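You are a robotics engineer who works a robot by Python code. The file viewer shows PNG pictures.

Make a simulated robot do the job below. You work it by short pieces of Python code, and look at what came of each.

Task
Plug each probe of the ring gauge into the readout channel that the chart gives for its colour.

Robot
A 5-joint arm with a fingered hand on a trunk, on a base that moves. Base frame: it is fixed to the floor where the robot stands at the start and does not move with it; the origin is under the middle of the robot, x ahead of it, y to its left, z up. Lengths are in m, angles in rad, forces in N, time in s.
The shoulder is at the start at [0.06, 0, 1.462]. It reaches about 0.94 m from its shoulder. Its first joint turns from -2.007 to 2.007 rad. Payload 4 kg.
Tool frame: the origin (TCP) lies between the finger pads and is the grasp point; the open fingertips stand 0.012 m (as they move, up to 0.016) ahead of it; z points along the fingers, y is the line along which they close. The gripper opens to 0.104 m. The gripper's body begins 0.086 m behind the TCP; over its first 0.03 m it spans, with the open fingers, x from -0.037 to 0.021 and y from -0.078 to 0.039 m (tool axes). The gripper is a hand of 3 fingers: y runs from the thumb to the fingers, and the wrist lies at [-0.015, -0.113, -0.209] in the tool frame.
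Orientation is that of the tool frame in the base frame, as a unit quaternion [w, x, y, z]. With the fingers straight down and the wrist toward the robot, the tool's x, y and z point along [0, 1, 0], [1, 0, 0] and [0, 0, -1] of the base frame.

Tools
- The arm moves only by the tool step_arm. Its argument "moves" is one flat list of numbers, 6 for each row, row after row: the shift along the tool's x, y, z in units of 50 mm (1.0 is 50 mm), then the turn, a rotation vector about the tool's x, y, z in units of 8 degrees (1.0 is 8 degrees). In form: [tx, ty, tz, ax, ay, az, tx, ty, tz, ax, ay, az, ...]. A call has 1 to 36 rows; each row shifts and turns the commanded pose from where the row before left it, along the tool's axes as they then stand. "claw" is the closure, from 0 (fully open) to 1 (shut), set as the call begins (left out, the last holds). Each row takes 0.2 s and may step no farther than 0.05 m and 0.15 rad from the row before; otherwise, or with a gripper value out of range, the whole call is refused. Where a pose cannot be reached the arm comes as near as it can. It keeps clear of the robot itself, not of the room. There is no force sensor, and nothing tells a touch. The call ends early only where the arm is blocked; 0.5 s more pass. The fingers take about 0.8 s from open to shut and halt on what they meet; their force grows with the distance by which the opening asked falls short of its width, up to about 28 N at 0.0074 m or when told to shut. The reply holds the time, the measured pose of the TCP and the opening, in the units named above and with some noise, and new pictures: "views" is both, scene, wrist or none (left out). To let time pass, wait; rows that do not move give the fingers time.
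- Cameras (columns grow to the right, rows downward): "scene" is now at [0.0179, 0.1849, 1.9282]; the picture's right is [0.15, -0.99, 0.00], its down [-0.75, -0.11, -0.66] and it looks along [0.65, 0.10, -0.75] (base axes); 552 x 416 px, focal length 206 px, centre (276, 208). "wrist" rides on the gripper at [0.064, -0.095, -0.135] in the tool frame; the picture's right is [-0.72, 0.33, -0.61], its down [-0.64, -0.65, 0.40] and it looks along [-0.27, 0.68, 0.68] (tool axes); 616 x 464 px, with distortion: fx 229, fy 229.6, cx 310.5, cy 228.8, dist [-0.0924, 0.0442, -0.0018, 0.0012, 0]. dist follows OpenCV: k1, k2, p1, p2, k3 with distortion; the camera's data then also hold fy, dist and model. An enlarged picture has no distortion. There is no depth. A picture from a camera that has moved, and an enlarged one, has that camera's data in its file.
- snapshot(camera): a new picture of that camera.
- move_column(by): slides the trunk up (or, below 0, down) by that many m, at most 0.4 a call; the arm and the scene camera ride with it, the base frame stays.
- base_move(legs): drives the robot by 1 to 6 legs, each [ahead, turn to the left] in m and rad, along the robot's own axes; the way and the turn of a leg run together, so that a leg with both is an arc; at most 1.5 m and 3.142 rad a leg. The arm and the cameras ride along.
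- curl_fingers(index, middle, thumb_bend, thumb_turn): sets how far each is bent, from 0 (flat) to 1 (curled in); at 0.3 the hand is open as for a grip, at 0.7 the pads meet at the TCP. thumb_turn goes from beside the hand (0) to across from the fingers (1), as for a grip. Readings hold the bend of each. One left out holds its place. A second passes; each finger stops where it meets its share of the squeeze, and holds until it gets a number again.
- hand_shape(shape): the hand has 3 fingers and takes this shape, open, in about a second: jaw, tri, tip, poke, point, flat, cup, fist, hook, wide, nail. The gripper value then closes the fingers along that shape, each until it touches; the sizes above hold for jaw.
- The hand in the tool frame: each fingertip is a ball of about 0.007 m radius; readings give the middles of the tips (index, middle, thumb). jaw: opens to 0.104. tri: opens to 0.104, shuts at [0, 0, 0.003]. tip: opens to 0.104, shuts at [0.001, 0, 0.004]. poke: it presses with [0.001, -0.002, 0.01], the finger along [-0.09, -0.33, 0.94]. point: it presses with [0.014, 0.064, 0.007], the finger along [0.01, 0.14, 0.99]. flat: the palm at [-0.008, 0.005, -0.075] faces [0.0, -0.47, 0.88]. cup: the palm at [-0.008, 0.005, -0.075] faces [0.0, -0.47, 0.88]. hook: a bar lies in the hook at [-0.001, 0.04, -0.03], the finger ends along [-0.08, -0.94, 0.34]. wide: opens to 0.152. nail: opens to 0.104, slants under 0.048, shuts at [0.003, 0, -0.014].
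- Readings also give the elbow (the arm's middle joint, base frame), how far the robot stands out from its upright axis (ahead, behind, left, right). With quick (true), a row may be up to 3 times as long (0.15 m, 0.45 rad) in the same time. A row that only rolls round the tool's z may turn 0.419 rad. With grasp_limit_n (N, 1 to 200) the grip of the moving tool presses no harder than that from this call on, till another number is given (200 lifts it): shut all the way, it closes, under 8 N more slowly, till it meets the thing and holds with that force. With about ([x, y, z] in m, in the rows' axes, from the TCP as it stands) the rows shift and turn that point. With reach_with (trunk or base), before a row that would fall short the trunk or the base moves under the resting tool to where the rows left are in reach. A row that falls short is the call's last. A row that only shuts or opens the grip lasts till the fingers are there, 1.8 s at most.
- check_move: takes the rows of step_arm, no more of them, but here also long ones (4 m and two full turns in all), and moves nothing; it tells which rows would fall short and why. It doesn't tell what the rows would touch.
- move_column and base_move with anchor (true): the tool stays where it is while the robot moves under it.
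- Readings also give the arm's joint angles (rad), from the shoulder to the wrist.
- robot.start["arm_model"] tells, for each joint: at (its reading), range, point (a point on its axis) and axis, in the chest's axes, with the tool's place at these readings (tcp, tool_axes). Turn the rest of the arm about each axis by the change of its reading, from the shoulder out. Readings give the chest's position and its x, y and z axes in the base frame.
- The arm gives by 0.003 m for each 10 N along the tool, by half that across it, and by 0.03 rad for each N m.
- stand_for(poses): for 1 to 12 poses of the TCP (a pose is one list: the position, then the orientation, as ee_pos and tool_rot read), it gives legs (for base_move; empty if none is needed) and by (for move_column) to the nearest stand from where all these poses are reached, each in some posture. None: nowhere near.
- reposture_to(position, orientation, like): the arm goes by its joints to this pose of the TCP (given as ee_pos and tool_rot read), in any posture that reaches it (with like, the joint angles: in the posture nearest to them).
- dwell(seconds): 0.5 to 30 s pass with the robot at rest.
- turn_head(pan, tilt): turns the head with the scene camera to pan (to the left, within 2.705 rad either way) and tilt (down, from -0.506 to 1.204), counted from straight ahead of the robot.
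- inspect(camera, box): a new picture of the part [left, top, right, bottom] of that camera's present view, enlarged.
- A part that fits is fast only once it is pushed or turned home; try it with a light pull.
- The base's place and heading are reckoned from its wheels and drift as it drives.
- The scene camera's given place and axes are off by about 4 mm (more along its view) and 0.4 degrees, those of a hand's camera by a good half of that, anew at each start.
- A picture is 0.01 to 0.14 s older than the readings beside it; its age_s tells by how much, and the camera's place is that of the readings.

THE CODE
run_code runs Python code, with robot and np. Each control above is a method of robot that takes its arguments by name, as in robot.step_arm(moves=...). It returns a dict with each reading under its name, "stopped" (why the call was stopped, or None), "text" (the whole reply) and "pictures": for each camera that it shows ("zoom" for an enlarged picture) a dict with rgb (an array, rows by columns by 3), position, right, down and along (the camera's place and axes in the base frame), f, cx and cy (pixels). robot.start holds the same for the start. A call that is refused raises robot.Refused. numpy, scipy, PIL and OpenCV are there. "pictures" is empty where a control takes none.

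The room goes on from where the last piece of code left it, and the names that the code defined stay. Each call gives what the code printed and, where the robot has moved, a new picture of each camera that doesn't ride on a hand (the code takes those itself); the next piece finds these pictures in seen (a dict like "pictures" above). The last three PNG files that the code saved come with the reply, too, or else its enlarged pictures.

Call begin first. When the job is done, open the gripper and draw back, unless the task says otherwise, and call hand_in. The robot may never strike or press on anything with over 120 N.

Request:
begin()

```text
The code runs in /workdir/runs/start0.
time_s: 0.0
ee_pos: [0.3447, 0.0248, 1.0212]
tool_rot: [0.154, 0.687, 0.686, 0.185]
gripper_width: 0.1036
shape: jaw
bend: [0.3, 0.3, 0.3, 0.97]
fingertips: [[0.0057, 0.0579, 0.0021], [-0.0112, 0.0594, 0.0036], [-0.0001, -0.0584, 0.0017]]
joint angles: [-0.03, 1.621, 0.0, 2.398, 0.0, -2.011, 0.047]
elbow: [0.3981, 0.0102, 1.41]
trunk travel left (down, up): [-0.975, 0.015]
robot x, y, heading: [-0.0021, -0.0002, 0.003]
stands out: [0.468, 0.286, 0.326, 0.326]
chest position: [0.0007, 0.0, 1.4632]
chest axes: [[1.0, 0.0, 0.0], [0.0, 1.0, -0.0001], [0.0, 0.0001, 1.0]]
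head pan, tilt: [0.152, 0.855]
at 0 s; pictures: scene
```

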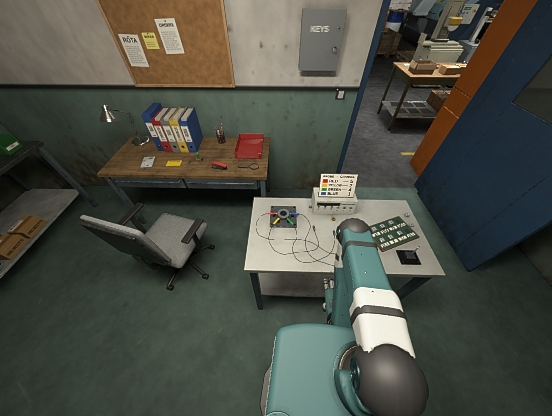

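```python
import json
print({k:(v if k!='pictures' else None) for k,v in robot.start.items()})
from PIL import Image
def save(p,name,s=1):
    im=Image.fromarray(p['rgb'])
    if s!=1: im=im.resize((int(im.width*s),int(im.height*s)),Image.LANCZOS)
    im.save(name)
r=robot.inspect(camera='scene',box=[240,165,380,285]); z1=r['pictures']['zoom']; save(z1,'a.png')
print({k:v for k,v in z1.items() if k!='rgb'}, z1['rgb'].shape)
r=robot.inspect(camera='scene',box=[300,165,380,225]); z2=r['pictures']['zoom']; save(z2,'b.png')
r=robot.snapshot(camera='wrist'); w=r['pictures']['wrist']; save(w,'c.png')
print({k:v for k,v in w.items() if k!='rgb'})
```

```text
{'stopped': None, 'text': 'time_s: 0.0\nee_pos: [0.3447, 0.0248, 1.0212]\ntool_rot: [0.154, 0.687, 0.686, 0.185]\ngripper_width: 0.1036\nshape: jaw\nbend: [0.3, 0.3, 0.3, 0.97]\nfingertips: [[0.0057, 0.0579, 0.0021], [-0.0112, 0.0594, 0.0036], [-0.0001, -0.0584, 0.0017]]\njoint angles: [-0.03, 1.621, 0.0, 2.398, 0.0, -2.011, 0.047]\nelbow: [0.3981, 0.0102, 1.41]\ntrunk travel left (down, up): [-0.975, 0.015]\nrobot x, y, heading: [-0.0021, -0.0002, 0.003]\nstands out: [0.468, 0.286, 0.326, 0.326]\nchest position: [0.0007, 0.0, 1.4632]\nchest axes: [[1.0, 0.0, 0.0], [0.0, 1.0, -0.0001], [0.0, 0.0001, 1.0]]\nhead pan, tilt: [0.152, 0.855]', 'time_s': 0.0, 'ee_pos': [0.3447, 0.0248, 1.0212], 'tool_rot': [0.154, 0.687, 0.686, 0.185], 'gripper_width': 0.1036, 'shape': 'jaw', 'bend': [0.3, 0.3, 0.3, 0.97], 'fingertips': [[0.0057, 0.0579, 0.0021], [-0.0112, 0.0594, 0.0036], [-0.0001, -0.0584, 0.0017]], 'joint angles': [-0.03, 1.621, 0.0, 2.398, 0.0, -2.011, 0.047], 'elbow': [0.3981, 0.0102, 1.41], 'trunk travel left (down, up)': [-0.975, 0.015], 'robot x, y, heading': [-0.0021, -0.0002, 0.003], 'stands out': [0.468, 0.286, 0.326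, 0.326], 'chest position': [0.0007, 0.0, 1.4632], 'chest axes': [[1.0, 0.0, 0.0], [0.0, 1.0, -0.0001], [0.0, 0.0001, 1.0]], 'head pan, tilt': [0.152, 0.855], 'pictures': None, 'arm_model': {'at': [-0.03002, 1.62211, 0.0, 2.39861, 0.0, -2.0101, 0.04643], 'range': [[-1.95477, 1.95477], [-0.31416, 2.70526], [0.0, 0.0], [0.03491, 2.56563], [0.0, 0.0], [-2.00713, 2.00713], [-3.00197, 3.00197]], 'point': [[0.06, -0.0001, -0.0999], [0.06, -0.0001, 0.0001], [0.1616, 0.0029, -0.0052], [0.3968, 0.01, -0.0547], [0.3333, 0.0081, -0.1558], [0.1476, 0.0025, -0.3096], [0.2109, 0.0044, -0.3394]], 'axis': [[0.0, 0.0001, -1.0], [-0.0301, 0.9995, 0.0001], [0.0, 0.0, 0.0], [-0.0301, 0.9995, 0.0001], [0.0, 0.0, 0.0], [-0.0301, 0.9995, 0.0001], [0.9044, 0.0273, -0.4259]], 'slides': [False, False, False, False, False, False, False], 'tcp': [0.3453, 0.0252, -0.4411], 'tool_axes': [[-0.0103, 0.9991, 0.042], [0.885, -0.0105, 0.4655], [0.4655, 0.042, -0.8841]]}}
{'position': array([0.0179, 0.1849, 1.9282]), 'right': array([ 1.510e-01, -9.885e-01,  1.000e-04]), 'down': array([-0.7458, -0.114 , -0.6564]), 'along': array([ 0.6488,  0.099 , -0.7545]), 'f': 715.8, 'cx': 158.1, 'cy': 149.1, 'age_s': 0.093} (416, 552, 3)
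{'position': array([0.1992, 0.0851, 1.0994]), 'right': array([ 0.0117, -0.7476,  0.664 ]), 'down': array([-0.3829, -0.6167, -0.6877]), 'along': array([ 0.9237, -0.2462, -0.2935]), 'f': 229.0, 'cx': 310.5, 'cy': 228.8, 'fy': 229.6, 'dist': array([-0.0924,  0.0442, -0.0018,  0.0012,  0.    ]), 'model': 'radial', 'age_s': 0.082}
at 0 s; pictures: a.png, b.png, c.png
```

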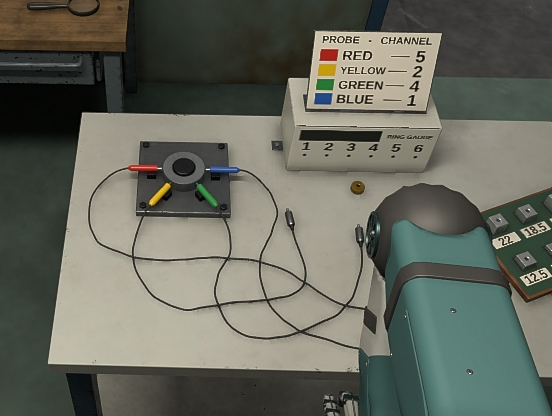

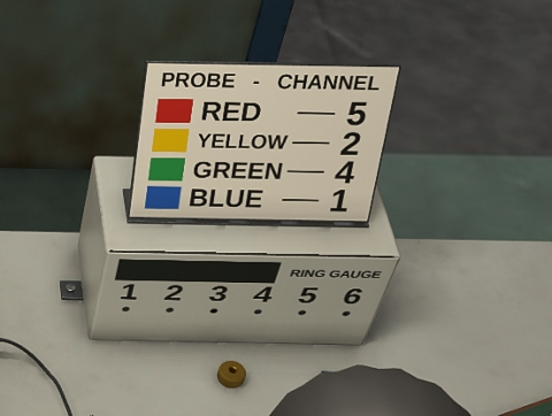

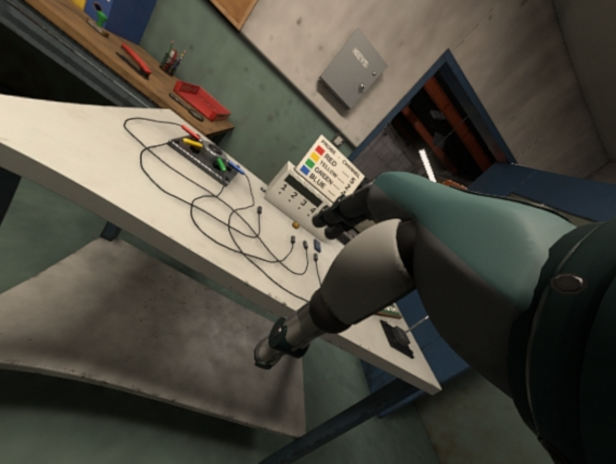

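```python
import time, cv2
from scipy.spatial.transform import Rotation as Rot
from scipy.optimize import least_squares
np.set_printoptions(precision=4,suppress=True,linewidth=150)
AM=robot.start['arm_model']
def q2R(q): return Rot.from_quat([q[1],q[2],q[3],q[0]]).as_matrix()
def R2q(R):
    q=Rot.from_matrix(R).as_quat(); return [float(q[3]),float(q[0]),float(q[1]),float(q[2])]
def fk_chest(q):
    R=np.array(AM['tool_axes']).T; p=np.array(AM['tcp'])
    U,S,Vt=np.linalg.svd(R); R=U@Vt
    for i in range(6,-1,-1):
        a=np.array(AM['axis'][i]); 
        if np.linalg.norm(a)<0.5: continue
        a=a/np.linalg.norm(a); c=np.array(AM['point'][i])
        Q=Rot.from_rotvec(a*(q[i]-AM['at'][i])).as_matrix()
        p=c+Q@(p-c); R=Q@R
    return p,R
def ray(pic,u,v):
    if 'dist' in pic and pic['dist'] is not None:
        K=np.array([[pic['f'],0,pic['cx']],[0,pic.get('fy',pic['f']),pic['cy']],[0,0,1]])
        x,y=cv2.undistortPointsIter(np.array([[[u,v]]],float),K,np.array(pic['dist']),None,None,(3,100,1e-9))[0,0]
    else:
        x=(u-pic['cx'])/pic['f']; y=(v-pic['cy'])/pic['f']
    d=pic['along']+x*pic['right']+y*pic['down']
    return np.array(pic['position']),d/np.linalg.norm(d)
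def proj(pic,P):
    P=np.atleast_2d(P)-pic['position']
    X=np.stack([P@pic['right'],P@pic['down'],P@pic['along']],1)
    if 'dist' in pic and pic['dist'] is not None:
        K=np.array([[pic['f'],0,pic['cx']],[0,pic.get('fy',pic['f']),pic['cy']],[0,0,1]])
        return cv2.projectPoints(X,np.zeros(3),np.zeros(3),K,np.array(pic['dist']))[0][:,0]
    return np.stack([pic['cx']+pic['f']*X[:,0]/X[:,2],pic['cy']+pic['f']*X[:,1]/X[:,2]],1)
def onz(pic,u,v,z):
    o,d=ray(pic,u,v); return o+d*(z-o[2])/d[2]
def tri(obs):
    A=np.zeros((3,3));b=np.zeros(3);rs=[]
    for pic,u,v in obs:
        o,d=ray(pic,u,v); M=np.eye(3)-np.outer(d,d); A+=M;b+=M@o; rs.append((o,M))
    P=np.linalg.solve(A,b); return P,[round(float(np.linalg.norm(M@(P-o))),4) for o,M in rs]
print(tri([(z1,358,187),(w,296,225)]))
print(tri([(z1,290,218),(w,259,211)]))
print(tri([(z1,359,234),(w,293,241)]))
print(tri([(z1,305,156),(w,282,192)]))
print(fk_chest(robot.start['joint angles']))
print(q2R(robot.start['tool_rot']))
for uv in [(48,364),(82,113)]: print(onz(z1,*uv,0.85))
```

```text
(array([ 0.9057, -0.0614,  0.853 ]), [0.0031, 0.0031])
(array([0.8182, 0.0633, 0.8458]), [0.0029, 0.0029])
(array([ 0.8027, -0.0641,  0.8447]), [0.0009, 0.0009])
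(array([0.9235, 0.0446, 0.9037]), [0.001, 0.001])
(array([ 0.3461,  0.0252, -0.4406]), array([[-0.0101,  0.8838,  0.4678],
       [ 0.999 , -0.011 ,  0.0424],
       [ 0.0426,  0.4678, -0.8828]]))
[[-0.0091  0.8851  0.4652]
 [ 0.999  -0.0119  0.0422]
 [ 0.0429  0.4652 -0.8842]]
[0.473  0.4306 0.85  ]
[1.0198 0.4985 0.85  ]
at 0 s; pictures: none, as the robot has not moved
```

```python
S={'r':robot.start}
def upd(r):
    if 'joint angles' in r: S['r']=r
    if r.get('stopped'): print('STOPPED',r['stopped'])
    return r
def chest():
    r=S['r']; C=np.array(r['chest axes']).T; U,_,Vt=np.linalg.svd(C)
    return np.array(r['chest position']),U@Vt
def fk(q,ch=None):
    c,C=ch if ch is not None else chest(); p,R=fk_chest(q); return c+C@p,C@R
def pose(): return np.array(S['r']['ee_pos']),q2R(S['r']['tool_rot'])
def brief(r=None):
    r=r or S['r']
    print({k:r[k] for k in ['time_s','ee_pos','tool_rot','gripper_width','joint angles','robot x, y, heading','chest position'] if k in r})
q=np.array(S['r']['joint angles']); q[0]=1.1
p,R=fk(q)
r=upd(robot.reposture_to(position=p.tolist(),orientation=R2q(R),like=q.tolist())); print(r['text'])
r=robot.inspect(camera='scene',box=[240,165,400,285]); z1=r['pictures']['zoom']; save(z1,'a.png',2)
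```

```text
time_s: 2.4
ee_pos: [0.2063, -0.2483, 1.0236]
tool_rot: [0.231, 0.946, 0.213, 0.074]
gripper_width: 0.1036
shape: jaw
bend: [0.3, 0.3, 0.3, 0.97]
fingertips: [[0.0057, 0.0579, 0.0021], [-0.0112, 0.0594, 0.0036], [-0.0001, -0.0584, 0.0017]]
joint angles: [1.098, 1.62, 0.0, 2.4, 0.0, -2.014, 0.047]
elbow: [0.2161, -0.3001, 1.4077]
trunk travel left (down, up): [-0.975, 0.015]
robot x, y, heading: [-0.0021, -0.0002, 0.003]
stands out: [0.287, 0.286, 0.326, 0.384]
chest position: [0.0005, -0.0003, 1.4632]
chest axes: [[1.0, 0.0, 0.0002], [0.0, 1.0, 0.0001], [-0.0002, -0.0001, 1.0]]
head pan, tilt: [0.152, 0.855]
at 2 s; pictures: scene, a.png
```

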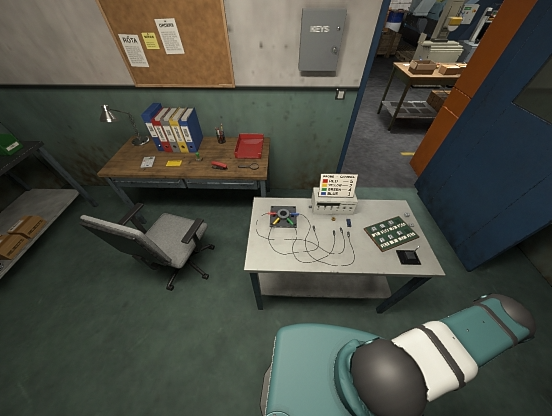

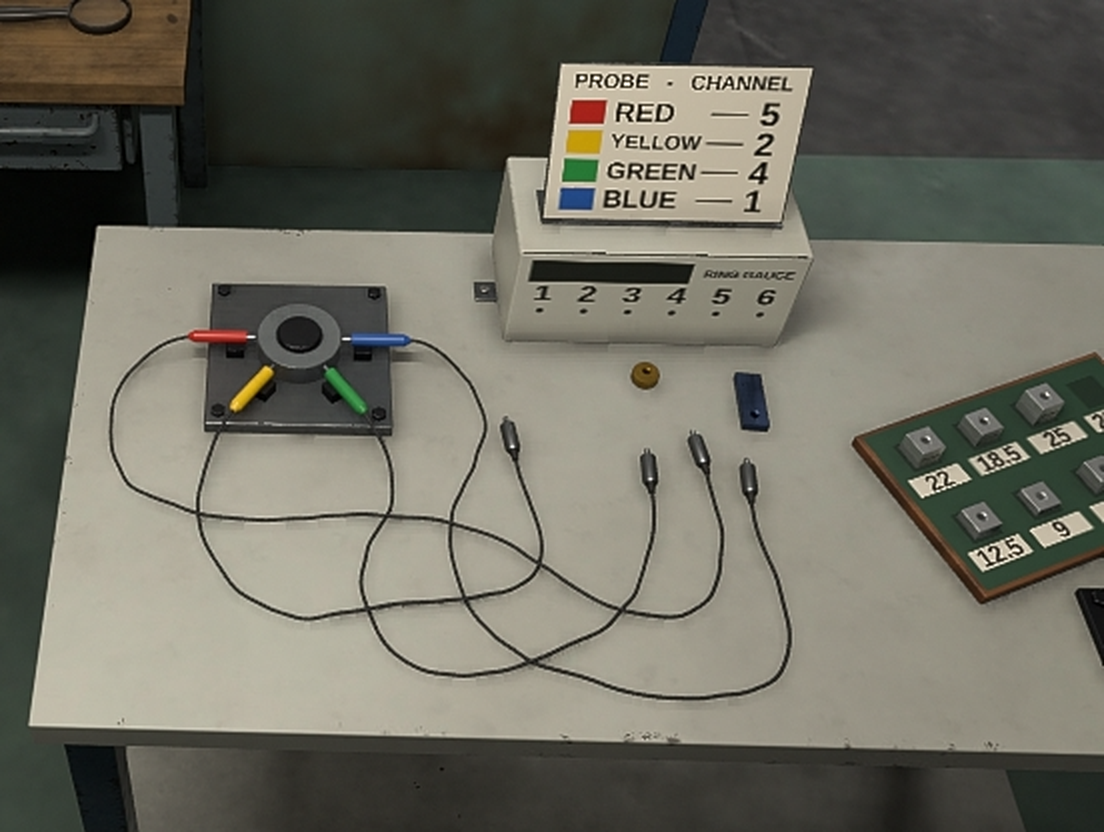

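```python
sc0=seen['scene']; zA=z1
for n,uv in dict(FL=(28,725),BL=(97,226),p1t=(505,417),p1b=(517,462),p2t=(646,447),p2b=(652,494),p3t=(692,430),p3b=(707,473),p4t=(747,457),p4b=(752,503),roL=(505,340),roR=(778,346)).items():
    print(n,onz(zA,uv[0]/2,uv[1]/2,0.843))
for n,uv in dict(FR=(445,274),BR=(408,202)).items(): print(n,onz(sc0,*uv,0.84))
for n,uv in dict(chairw1=(207,276),chairw2=(169,289),chairw3=(211,247),legFL=(260,309),legFR=(380,312),door=(468,269),wall=(300,197),desk=(268,210)).items(): print(n,onz(sc0,*uv,0.0))
r=upd(robot.turn_head(pan=0.0,tilt=1.2)); save(r['pictures']['scene'],'a.png',2)
print({k:v for k,v in r['pictures']['scene'].items() if k!='rgb'})
r=robot.snapshot(camera='wrist'); save(r['pictures']['wrist'],'b.png')
```

```text
FL [0.4769 0.4334 0.843 ]
BL [1.0277 0.5007 0.843 ]
p1t [0.8416 0.066  0.843 ]
p1b [0.7919 0.0534 0.843 ]
p2t [ 0.8268 -0.0642  0.843 ]
p2b [ 0.7752 -0.068   0.843 ]
p3t [ 0.8529 -0.1073  0.843 ]
p3b [ 0.8059 -0.1184  0.843 ]
p4t [ 0.8295 -0.1558  0.843 ]
p4b [ 0.7791 -0.1564  0.843 ]
roL [0.936  0.0692 0.843 ]
roR [ 0.9688 -0.1959  0.843 ]
FR [ 0.6205 -0.6576  0.84  ]
BR [ 1.153  -0.5989  0.84  ]
chairw1 [0.719  0.9634 0.    ]
chairw2 [0.5479 1.2646 0.    ]
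chairw3 [1.0289 1.0382 0.    ]
legFL [0.5063 0.3999 0.    ]
legFR [ 0.6387 -0.6258  0.    ]
door [ 1.1748 -1.5509 -0.    ]
wall [1.9108 0.1587 0.    ]
desk [1.6296 0.5302 0.    ]
{'position': array([-0.0037,  0.1729,  1.9046]), 'right': array([ 0.001, -1.   ,  0.   ]), 'down': array([-0.9322, -0.0009, -0.362 ]), 'along': array([ 0.362 ,  0.0004, -0.9322]), 'f': 206.5, 'cx': 276.0, 'cy': 208.0, 'age_s': 0.099}
at 4 s; pictures: scene, a.png, b.png
```

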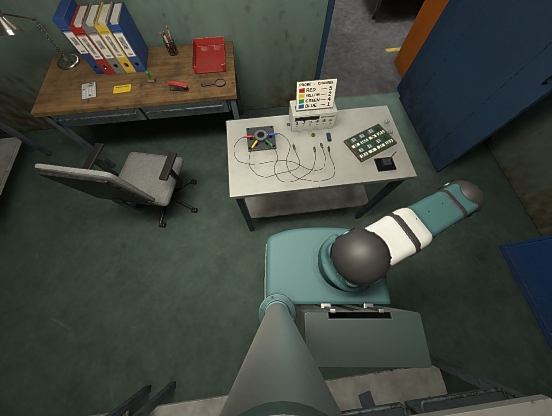

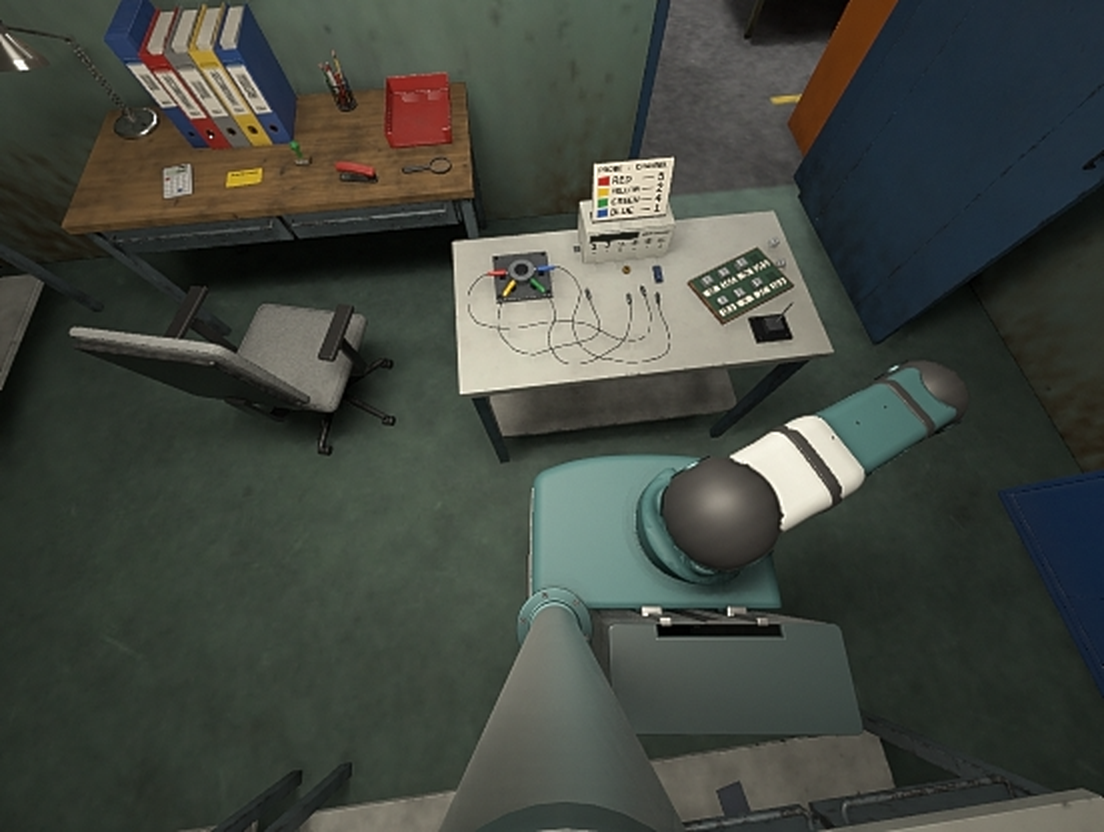

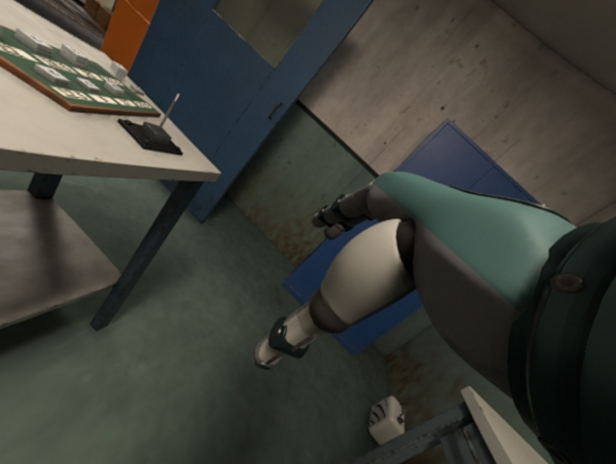

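```python
r=upd(robot.turn_head(pan=1.5,tilt=1.1)); pl=r['pictures']['scene']; save(pl,'a.png',1.5)
r=upd(robot.turn_head(pan=2.7,tilt=1.1)); pb=r['pictures']['scene']; save(pb,'b.png',1.5)
def floor_map(pics,name,z=0.0,x0=-1.5,x1=1.5,y0=-1.5,y1=1.8,res=0.004):
    xs=np.arange(x1,x0,-res); ys=np.arange(y1,y0,-res)
    X,Y=np.meshgrid(xs,ys,indexing='ij'); P=np.stack([X.ravel(),Y.ravel(),np.full(X.size,z)],1)
    out=np.zeros(X.shape+(3,),np.uint8)
    for pic in pics:
        uv=proj(pic,P).reshape(X.shape+(2,)).astype(np.float32)
        ok=(((P-pic['position'])@pic['along'])>0).reshape(X.shape)&(uv[...,0]>0)&(uv[...,0]<pic['rgb'].shape[1]-1)&(uv[...,1]>0)&(uv[...,1]<pic['rgb'].shape[0]-1)
        im=cv2.remap(pic['rgb'],uv[...,0],uv[...,1],cv2.INTER_CUBIC); out[ok]=im[ok]
    return out
out=floor_map([pb,pl],'c.png')
for x in np.arange(-1.5,1.6,0.5): cv2.line(out,(0,int((1.5-x)/0.004)),(out.shape[1],int((1.5-x)/0.004)),(255,255,0),1)
for y in np.arange(-1.5,1.6,0.5): cv2.line(out,(int((1.8-y)/0.004),0),(int((1.8-y)/0.004),out.shape[0]),(255,255,0),1)
cv2.circle(out,(450,375),5,(255,0,0),-1)
Image.fromarray(out).save('c.png')
r=upd(robot.turn_head(pan=0,tilt=1.0))
```

```text
at 10 s; pictures: scene, a.png, b.png, c.png
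```

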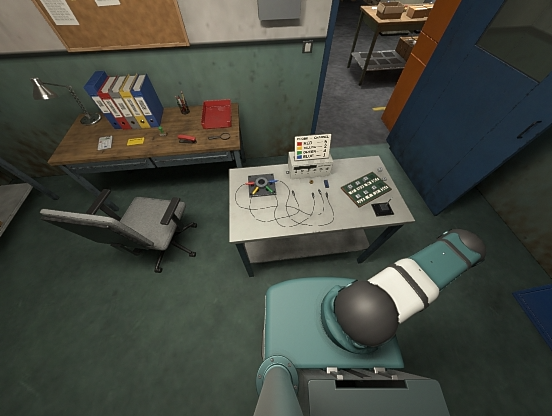

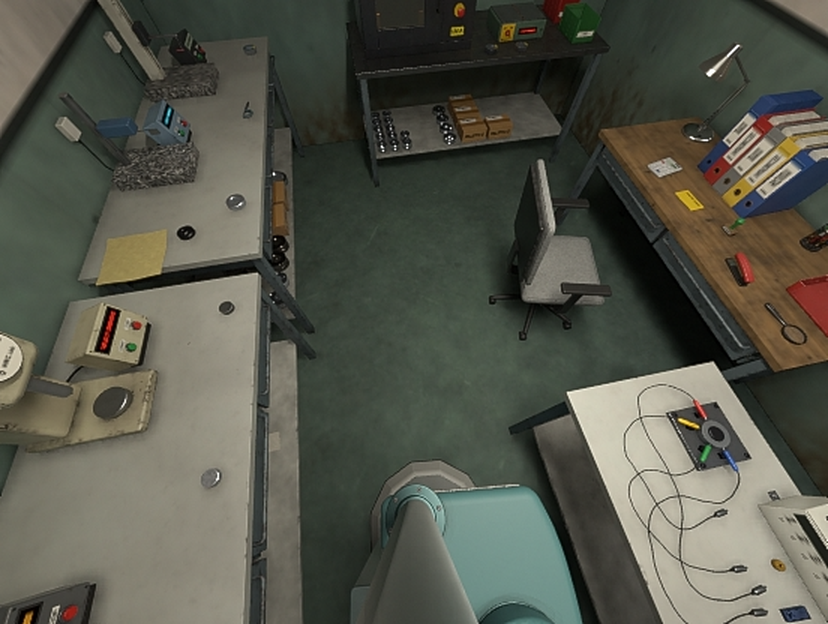

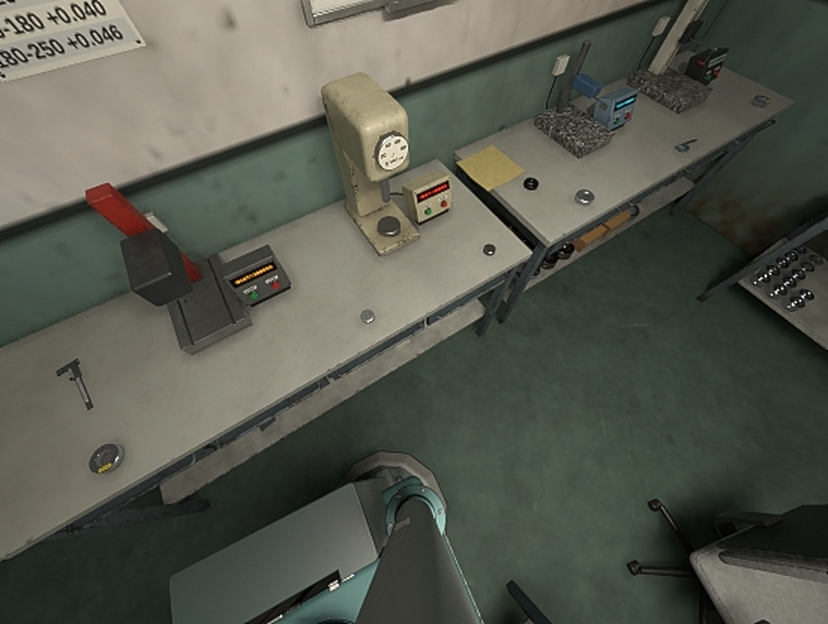

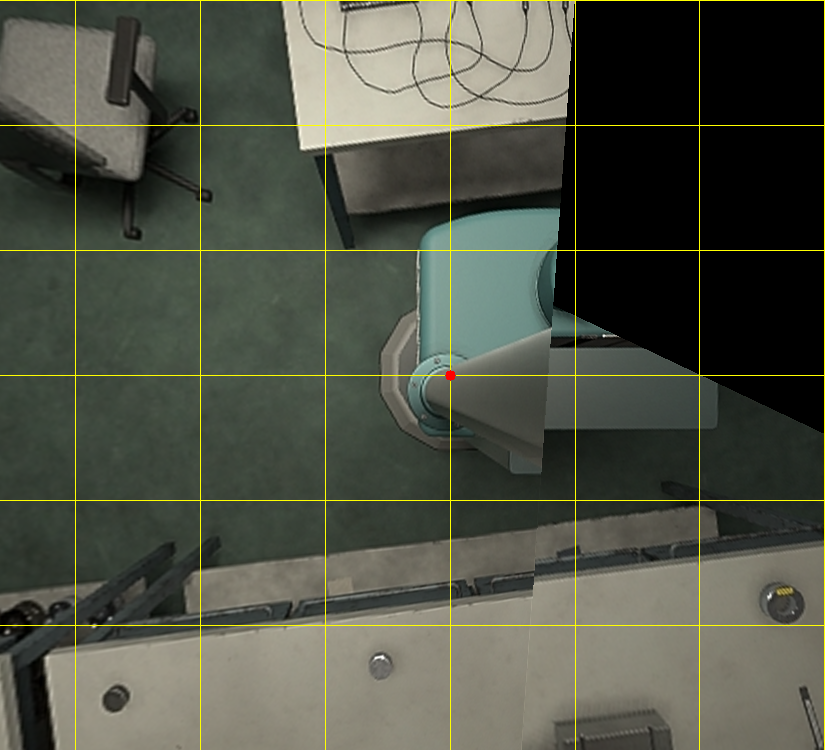

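```python
JI=[0,1,3,5,6]
LO=np.array([AM['range'][i][0] for i in JI]); HI=np.array([AM['range'][i][1] for i in JI])
def full(x):
    q=np.zeros(7); q[JI]=x; return q
def qnow(): return np.array(S['r']['joint angles'],float)
def goq(q):
    p,R=fk(q)
    return upd(robot.reposture_to(position=p.tolist(),orientation=R2q(R),like=[float(v) for v in q]))
for x in [[-0.45,0.6,1.6,-1.2,0.0],[-0.45,0.3,1.6,-1.0,0.0],[-0.45,0.2,1.3,-0.6,0.0],[-0.45,1.2,0.6,-1.8,0]]:
    p,R=fk(full(x)); print(x,p,R[:,2])
# link geometry
print(np.array(AM['point']))
```

```text
[-0.45, 0.6, 1.6, -1.2, 0.0] [0.7279 0.3388 1.6412] [ 0.8979  0.4338 -0.075 ]
[-0.45, 0.3, 1.6, -1.0, 0.0] [0.6754 0.3134 1.8158] [0.9002 0.4348 0.0249]
[-0.45, 0.2, 1.3, -0.6, 0.0] [0.6498 0.301  1.9694] [0.9002 0.4348 0.0249]
[-0.45, 1.2, 0.6, -1.8, 0] [0.7015 0.326  1.7426] [0.542  0.2617 0.7986]
[[ 0.06   -0.0001 -0.0999]
 [ 0.06   -0.0001  0.0001]
 [ 0.1616  0.0029 -0.0052]
 [ 0.3968  0.01   -0.0547]
 [ 0.3333  0.0081 -0.1558]
 [ 0.1476  0.0025 -0.3096]
 [ 0.2109  0.0044 -0.3394]]
at 10 s; pictures: none, as the robot has not moved
```

```python
q=full([-0.3,0.1,2.2,-0.9,1.57]); p,R=fk(q); print(p,R)
r=goq(q); brief()
r=upd(robot.turn_head(pan=0.05,tilt=0.5))
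def zoom_at(cam,P,half,pic=None):
    if pic is None: pic=robot.snapshot(camera=cam)['pictures'][cam]
    u,v=proj(pic,P)[0]; H,W=pic['rgb'].shape[:2]
    hw=half; hh=half*H/W
    u=min(max(u,hw),W-hw); v=min(max(v,hh),H-hh)
    r=robot.inspect(camera=cam,box=[int(round(u-hw)),int(round(v-hh)),int(round(u+hw)),int(round(v+hh))])
    return r['pictures']['zoom']
p,R=pose()
z=zoom_at('scene',p-0.05*R[:,2],60); save(z,'a.png',1.5)
```

```text
[0.6138 0.2077 1.6436] [[-0.1624  0.8026  0.574 ]
 [-0.0495 -0.5876  0.8076]
 [ 0.9855  0.1028  0.1352]]
{'time_s': 13.8, 'ee_pos': [0.614, 0.2081, 1.644], 'tool_rot': [-0.311, 0.568, 0.331, 0.686], 'gripper_width': 0.1037, 'joint angles': [-0.3, 0.098, 0.0, 2.197, 0.0, -0.895, 1.573], 'robot x, y, heading': [-0.0021, -0.0002, 0.003], 'chest position': [0.0009, 0.0, 1.4632]}
at 15 s; pictures: scene, a.png
```

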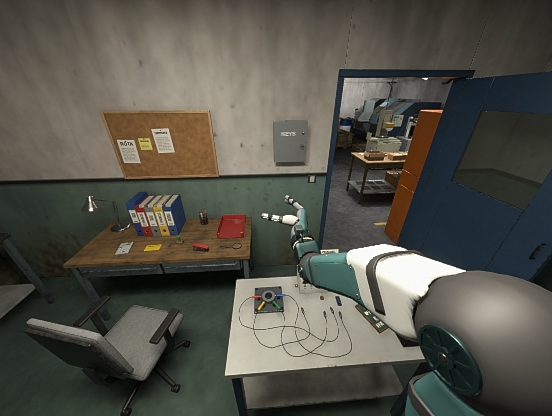

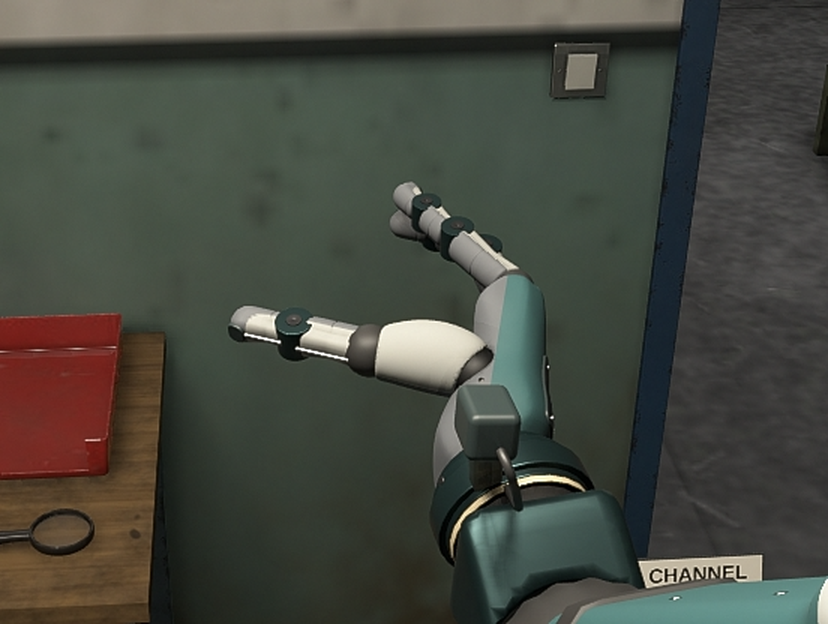

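```python
q=full([-0.3,0.1,2.3,-1.85,1.57]); r=goq(q); brief()
r=upd(robot.turn_head(pan=0.0,tilt=0.3))
def claw(c,n=1,**k): return upd(robot.step_arm(moves=[0.0]*6*n,claw=c,**k))
rows=[];rowsw=[]
FT={}
for sh in ['jaw','tip','nail']:
    r=upd(robot.hand_shape(shape=sh)); ims=[]; imw=[]
    for c in [0.4,0.6,0.75,0.87,1.0]:
        r=claw(c,2)
        print(sh,c,r['gripper_width'],r['bend'],r['fingertips']); FT[sh,c]=r['fingertips']
        if c in (0.6,0.87,1.0):
            p,R=pose(); z=zoom_at('scene',p-0.025*R[:,2],40); ims.append(z['rgb'])
            zz=robot.inspect(camera='wrist',box=[210,200,390,336])['pictures']['zoom']; imw.append(zz['rgb'])
    rows.append(np.hstack(ims)); rowsw.append(np.hstack(imw))
    claw(0.0)
Image.fromarray(np.vstack(rows)).save('a.png'); Image.fromarray(np.vstack(rowsw)).save('b.png')
```

```text
{'time_s': 16.9, 'ee_pos': [0.4775, 0.1661, 1.77], 'tool_rot': [-0.22, 0.21, 0.341, 0.889], 'gripper_width': 0.1037, 'joint angles': [-0.298, 0.098, 0.0, 2.299, 0.0, -1.847, 1.567], 'robot x, y, heading': [-0.0021, -0.0002, 0.003], 'chest position': [0.0008, 0.0, 1.4632]}
jaw 0.4 0.0639 [0.46, 0.46, 0.45, 0.99] [[0.006, 0.0386, 0.0035], [-0.011, 0.0383, 0.0033], [-0.0001, -0.0388, 0.003]]
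jaw 0.6 0.0418 [0.54, 0.54, 0.54, 1.0] [[0.0065, 0.0274, 0.0043], [-0.0112, 0.0282, 0.0038], [0.0001, -0.027, 0.0033]]
jaw 0.75 0.0238 [0.6, 0.6, 0.61, 1.0] [[0.0058, 0.0195, 0.0042], [-0.0106, 0.0205, 0.0035], [-0.0001, -0.0204, 0.003]]
jaw 0.87 0.0129 [0.64, 0.65, 0.65, 1.0] [[0.0056, 0.0145, 0.0042], [-0.011, 0.0142, 0.0039], [-0.0002, -0.0138, 0.0029]]
jaw 1.0 0.0001 [0.71, 0.71, 0.72, 1.0] [[0.0071, 0.0008, 0.0025], [-0.0106, 0.0015, 0.0028], [-0.0012, 0.0003, 0.0016]]
tip 0.4 0.064 [0.46, 0.93, 0.45, 1.0] [[0.0001, 0.0385, 0.0039], [-0.0085, -0.0035, -0.0478], [-0.0001, -0.0394, 0.0032]]
tip 0.6 0.0388 [0.54, 0.93, 0.55, 1.0] [[0.0003, 0.0271, 0.0046], [-0.0085, -0.0035, -0.0478], [0.0002, -0.0284, 0.0031]]
tip 0.75 0.0285 [0.6, 0.93, 0.59, 1.0] [[-0.0001, 0.0201, 0.0037], [-0.0085, -0.0035, -0.0478], [-0.0005, -0.021, 0.0029]]
tip 0.87 0.014 [0.65, 0.93, 0.65, 1.0] [[-0.0007, 0.0129, 0.0035], [-0.0085, -0.0035, -0.0478], [0.0005, -0.0142, 0.0027]]
tip 1.0 0.0 [0.7, 0.95, 0.71, 1.0] [[0.0017, 0.0012, 0.0024], [-0.0085, -0.003, -0.0509], [-0.0037, -0.0037, 0.0022]]
nail 0.4 0.0613 [0.5, 0.93, 0.38, 1.0] [[-0.0006, 0.0365, -0.0028], [-0.0088, -0.0047, -0.0473], [-0.0005, -0.0387, -0.0039]]
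nail 0.6 0.0421 [0.63, 0.93, 0.42, 1.0] [[0.0006, 0.0266, -0.0148], [-0.0088, -0.0047, -0.0473], [0.0005, -0.0289, -0.0143]]
nail 0.75 0.0264 [0.71, 0.93, 0.5, 1.0] [[0.0037, 0.02, -0.0136], [-0.0088, -0.0047, -0.0473], [0.0015, -0.0207, -0.0148]]
nail 0.87 0.0128 [0.73, 0.93, 0.5, 1.0] [[0.0029, 0.014, -0.0127], [-0.0088, -0.0047, -0.0473], [0.0026, -0.0151, -0.0153]]
nail 1.0 0.0001 [0.77, 0.97, 0.5, 1.0] [[0.0032, 0.0025, -0.0134], [-0.0087, -0.0043, -0.0532], [0.0011, -0.0083, -0.0162]]
at 59 s; pictures: scene, a.png, b.png
```

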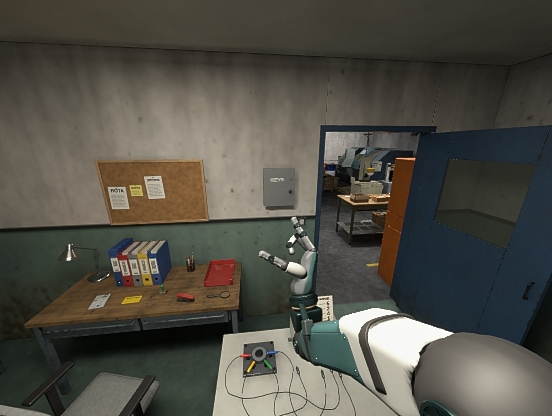

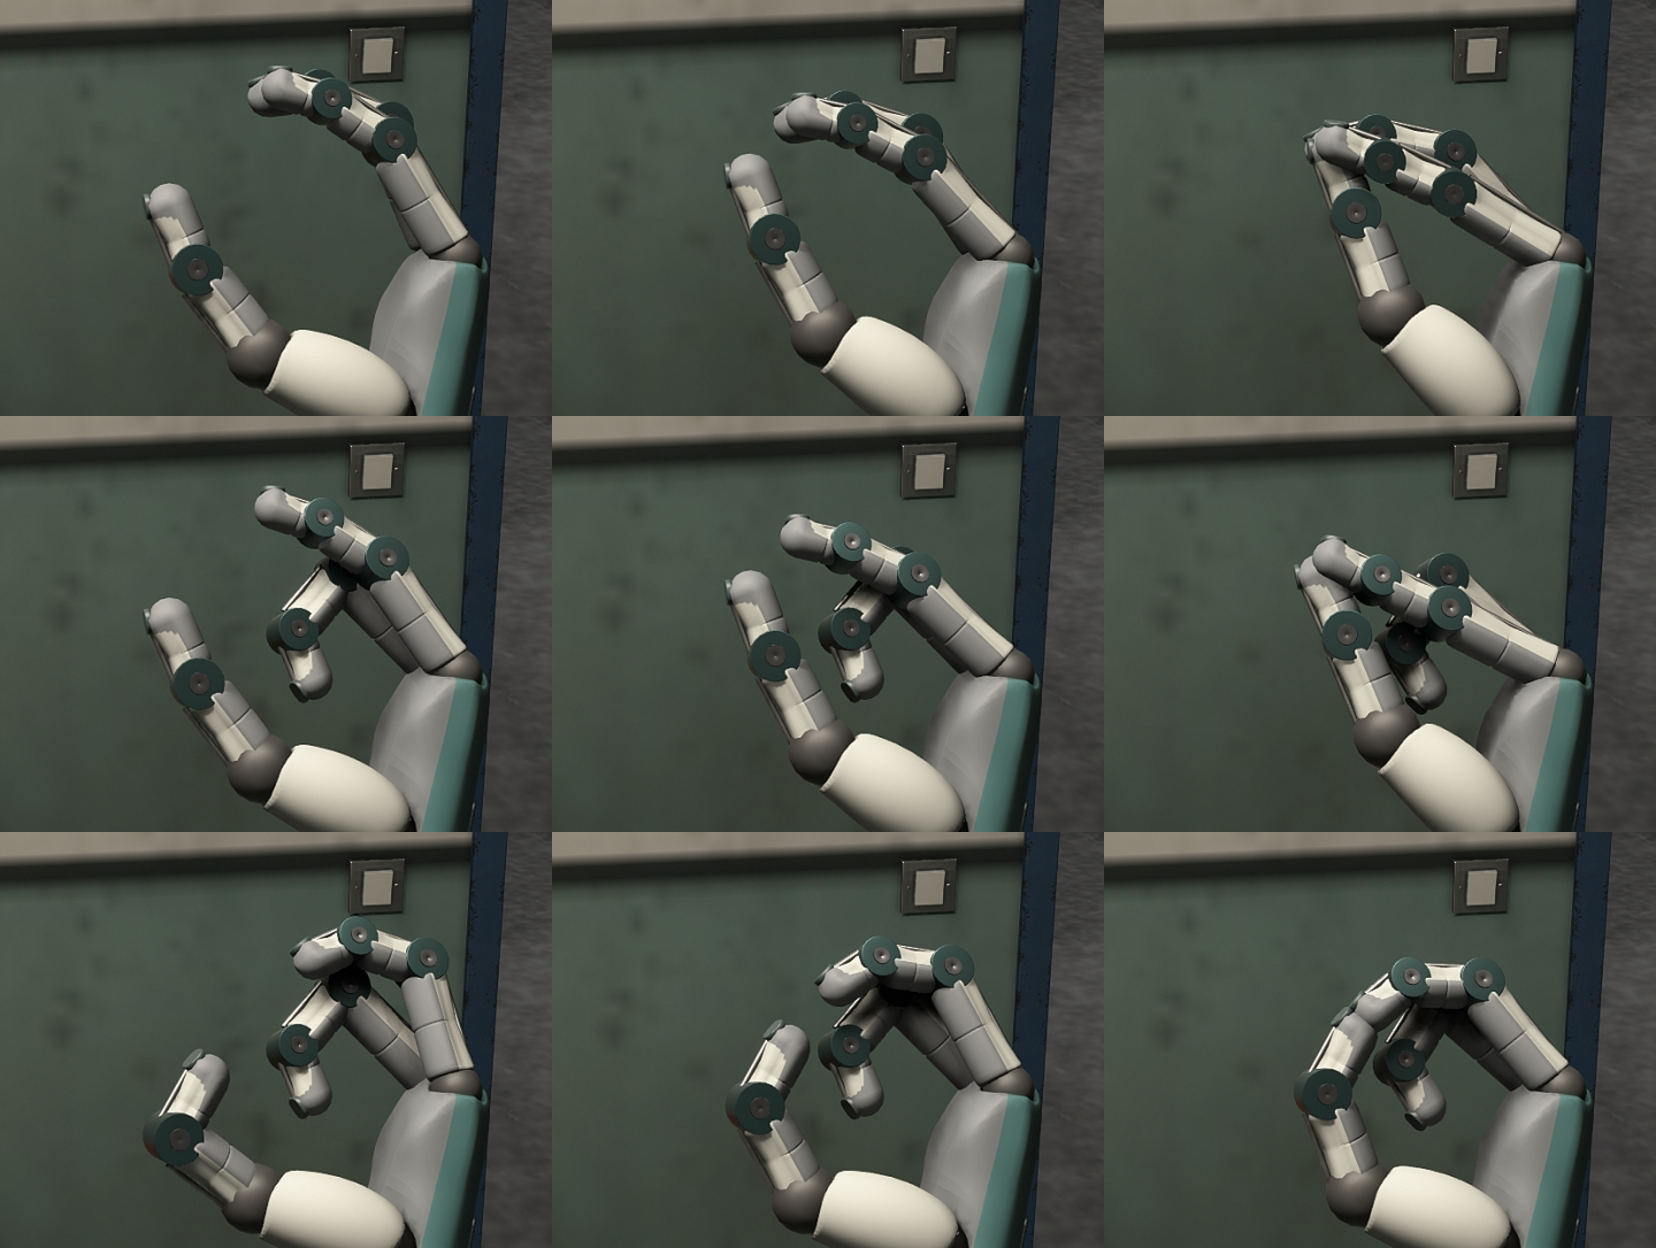

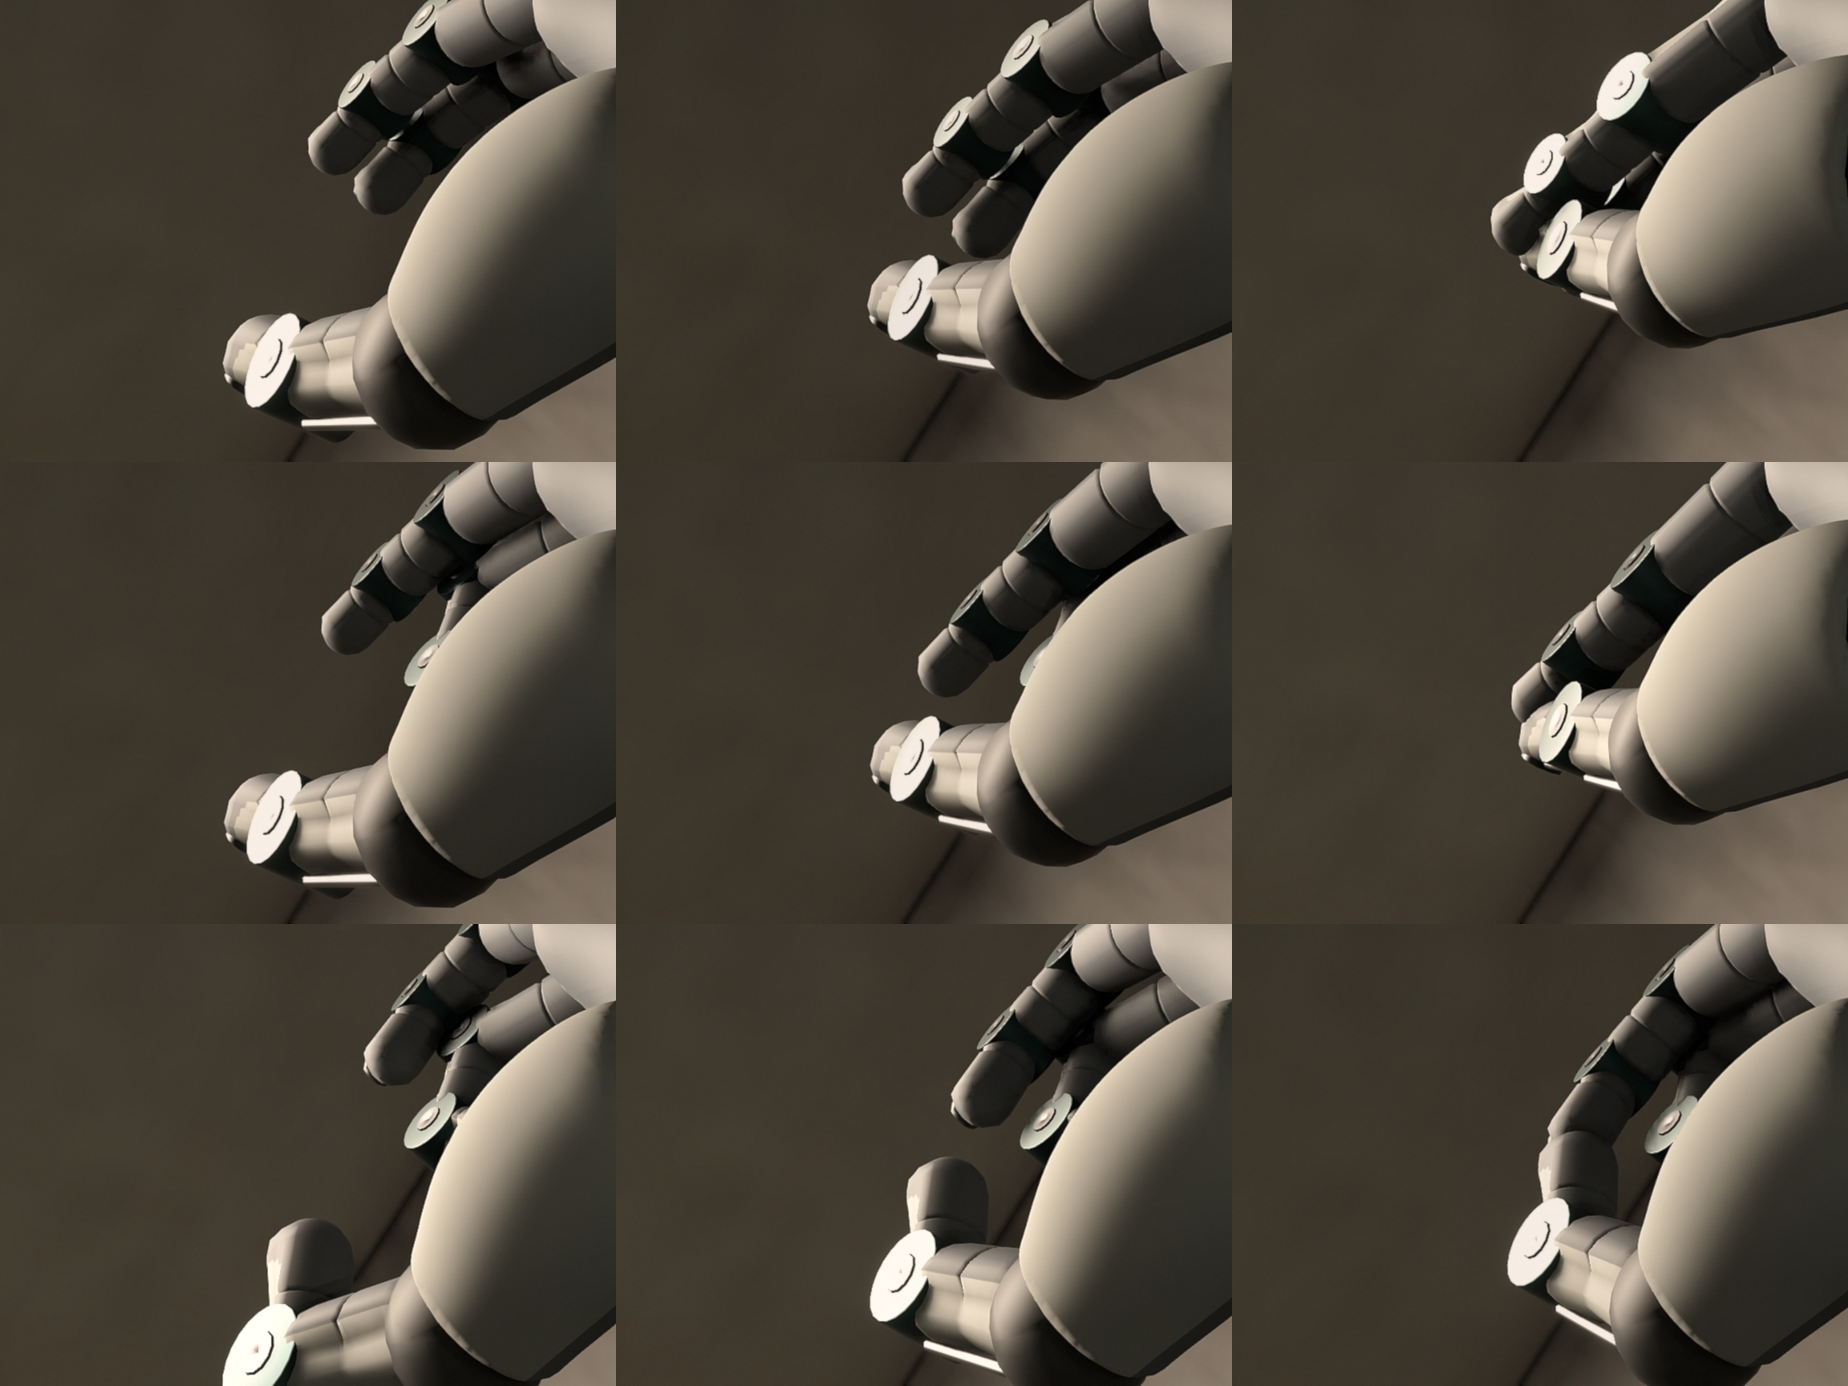

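```python
r=upd(robot.hand_shape(shape='tip'))
def ik(resfun,x0,ch=None):
    ch=ch or chest()
    f=lambda x: resfun(*fk(full(x),ch))
    x0=np.clip(x0,LO+1e-3,HI-1e-3)
    s=least_squares(f,x0,bounds=(LO,HI),xtol=1e-10,ftol=1e-12)
    return s.x,float(np.linalg.norm(s.fun))
PIN=np.array([0,0,0.0035])
def grasp_res(P,d):
    def f(p,R): return np.r_[p+R@PIN-P,0.2*R[2,1],0.2*(R[:,1]@d)]
    return f
def ins_res(P,N,dt,pt=PIN):
    def f(p,R): return np.r_[p+R@pt-P,0.2*(R@dt-N)]
    return f
def Rz(a): return Rot.from_rotvec([0,0,a]).as_matrix()
def dirv(deg): return np.array([np.cos(np.radians(deg)),np.sin(np.radians(deg)),0])
TA=7.3; U=dirv(TA); V=dirv(TA+90)
plugs={'Y':([0.817,0.060],14.2,2),'G':([0.801,-0.066],4.2,4),'R':([0.829,-0.113],13.3,5),'B':([0.804,-0.156],0.7,1)}
sock={i:np.array([0.94,0.04,0.88])-V*0.043*(i-1) for i in range(1,7)}
for vb in [0.15,0.22,0.3,0.36]:
  for zc in [1.15]:
    ch=(0.22*U+vb*V+np.array([0,0,zc]),Rz(np.radians(TA)))
    for k,(xy,yaw,cn) in plugs.items():
        d=dirv(yaw); x,e=ik(grasp_res(np.r_[xy,0.845],d),[0.7,1.2,1.0,0,1.0],ch); p,R=fk(full(x),ch)
        dt=R.T@d; th=np.degrees(np.arcsin(dt[2]))
        x2,e2=ik(ins_res(sock[cn]-0.025*U,U,dt),x,ch); p2,R2=fk(full(x2),ch)
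        print(vb,zc,k,x.round(2),round(e,4),'lean',round(th),dt.round(2),'|',x2.round(2),round(e2,4),'tilt',round(np.degrees(np.arcsin(R2[2,1]))))
```

```text
0.15 1.15 Y [ 0.42  1.33  1.93 -1.67  1.55] 0.0214 lean 84 [0.03 0.1  0.99] | [ 0.46  1.45  1.47 -1.64  0.98] 0.0 tilt 37
0.15 1.15 G [ 0.63  1.34  1.86 -1.6   1.55] 0.0147 lean 86 [0.03 0.07 1.  ] | [ 0.57  1.39  1.43 -1.34  1.37] 0.0 tilt 12
0.15 1.15 R [ 0.67  1.    1.86 -0.76  1.11] 0.0 lean 50 [0.64 0.   0.77] | [ 0.62  1.05  1.41 -0.18  1.37] 0.0 tilt -16
0.15 1.15 B [ 0.75  1.35  1.71 -1.47  1.55] 0.0033 lean 88 [0.03 0.02 1.  ] | [ 0.4   1.55  1.38 -1.85  0.67] 0.0 tilt 57
0.22 1.15 Y [ 0.52  1.34  1.85 -1.59  1.55] 0.0012 lean 88 [0.03 0.01 1.  ] | [ 0.55  1.52  1.29 -1.58  1.02] 0.0 tilt 37
0.22 1.15 G [ 0.71  1.22  1.83 -1.29  1.42] 0.0 lean 76 [0.24 0.   0.97] | [ 0.65  1.24  1.42 -0.85  1.49] 0.0 tilt -5
0.22 1.15 R [ 0.75  1.02  1.66 -0.46  0.97] 0.0 lean 41 [0.75 0.   0.66] | [0.69 1.17 1.09 0.14 1.21] 0.0 tilt -14
0.22 1.15 B [ 0.82  1.14  1.7  -0.88  1.26] 0.0 lean 62 [0.47 0.   0.88] | [ 0.49  0.98  1.69 -0.46  1.69] 0.0 tilt -26
0.3 1.15 Y [ 0.63  1.02  1.88 -0.84  1.15] 0.0 lean 54 [0.59 0.   0.8 ] | [ 0.64  1.09  1.39 -0.27  1.36] 0.0 tilt -13
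0.3 1.15 G [ 0.8   1.08  1.7  -0.72  1.16] 0.0 lean 54 [0.59 0.   0.81] | [ 0.73  1.23  1.15 -0.28  1.21] 0.0 tilt -3
0.3 1.15 R [ 0.83  1.11  1.37 -0.18  0.84] 0.0 lean 34 [0.83 0.   0.56] | [0.77 1.58 0.21 0.68 1.07] 0.0005 tilt -13
0.3 1.15 B [ 0.9   1.15  1.43 -0.47  1.1 ] 0.0 lean 50 [0.65 0.   0.76] | [ 0.59  1.03  1.46 -0.17  1.4 ] 0.0 tilt -18
0.36 1.15 Y [ 0.7   1.01  1.73 -0.56  1.02] 0.0 lean 44 [0.72 0.   0.7 ] | [0.7  1.18 1.11 0.04 1.21] 0.0 tilt -12
0.36 1.15 G [ 0.86  1.11  1.49 -0.45  1.05] 0.0 lean 46 [0.69 0.   0.72] | [0.78 1.37 0.78 0.05 1.1 ] 0.0 tilt -3
0.36 1.15 R [0.88 1.22 1.08 0.03 0.77] 0.0 lean 30 [0.86 0.   0.5 ] | [0.82 1.6  0.21 0.49 0.91] 0.0306 tilt -3
0.36 1.15 B [ 0.94  1.24  1.16 -0.22  1.01] 0.0 lean 44 [0.72 0.   0.69] | [0.66 1.11 1.24 0.02 1.27] 0.0 tilt -15
at 62 s; pictures: scene
```

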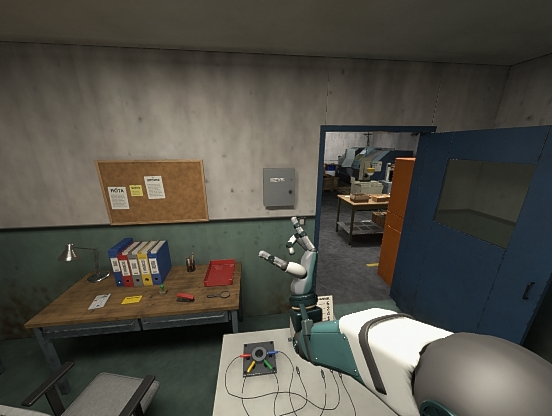

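```python
r=goq(full([0.0,0.5,2.3,-0.9,0.0])); brief()
r=upd(robot.turn_head(pan=-0.3,tilt=0.95))
r=upd(robot.base_move(legs=[[0,1.134],[0.342,0],[0,-1.009]])); print(r['text'])
```

```text
{'time_s': 65.9, 'ee_pos': [0.6223, 0.0152, 1.3112], 'tool_rot': [0.21, 0.674, 0.677, 0.207], 'gripper_width': 0.095, 'joint angles': [0.0, 0.499, 0.0, 2.299, 0.0, -0.901, -0.005], 'robot x, y, heading': [-0.0021, -0.0002, 0.003], 'chest position': [0.0008, 0.0, 1.4632]}
time_s: 75.4
ee_pos: [0.7605, 0.418, 1.3117]
tool_rot: [0.193, 0.622, 0.725, 0.222]
gripper_width: 0.095
shape: tip
bend: [0.33, 0.93, 0.33, 0.97]
fingertips: [[0.0007, 0.0535, 0.0042], [-0.0088, -0.004, -0.0471], [-0.0003, -0.0589, 0.0022]]
joint angles: [0.0, 0.499, 0.0, 2.299, 0.0, -0.899, -0.003]
elbow: [0.4016, 0.3478, 1.7409]
trunk travel left (down, up): [-0.975, 0.015]
robot x, y, heading: [0.145, 0.3108, 0.147]
stands out: [0.679, 0.286, 0.326, 0.326]
chest position: [0.1484, 0.3106, 1.4617]
chest axes: [[0.989, 0.1481, -0.0001], [-0.1481, 0.989, -0.0001], [0.0001, 0.0001, 1.0]]
head pan, tilt: [-0.3, 0.949]
at 76 s; pictures: scene
```

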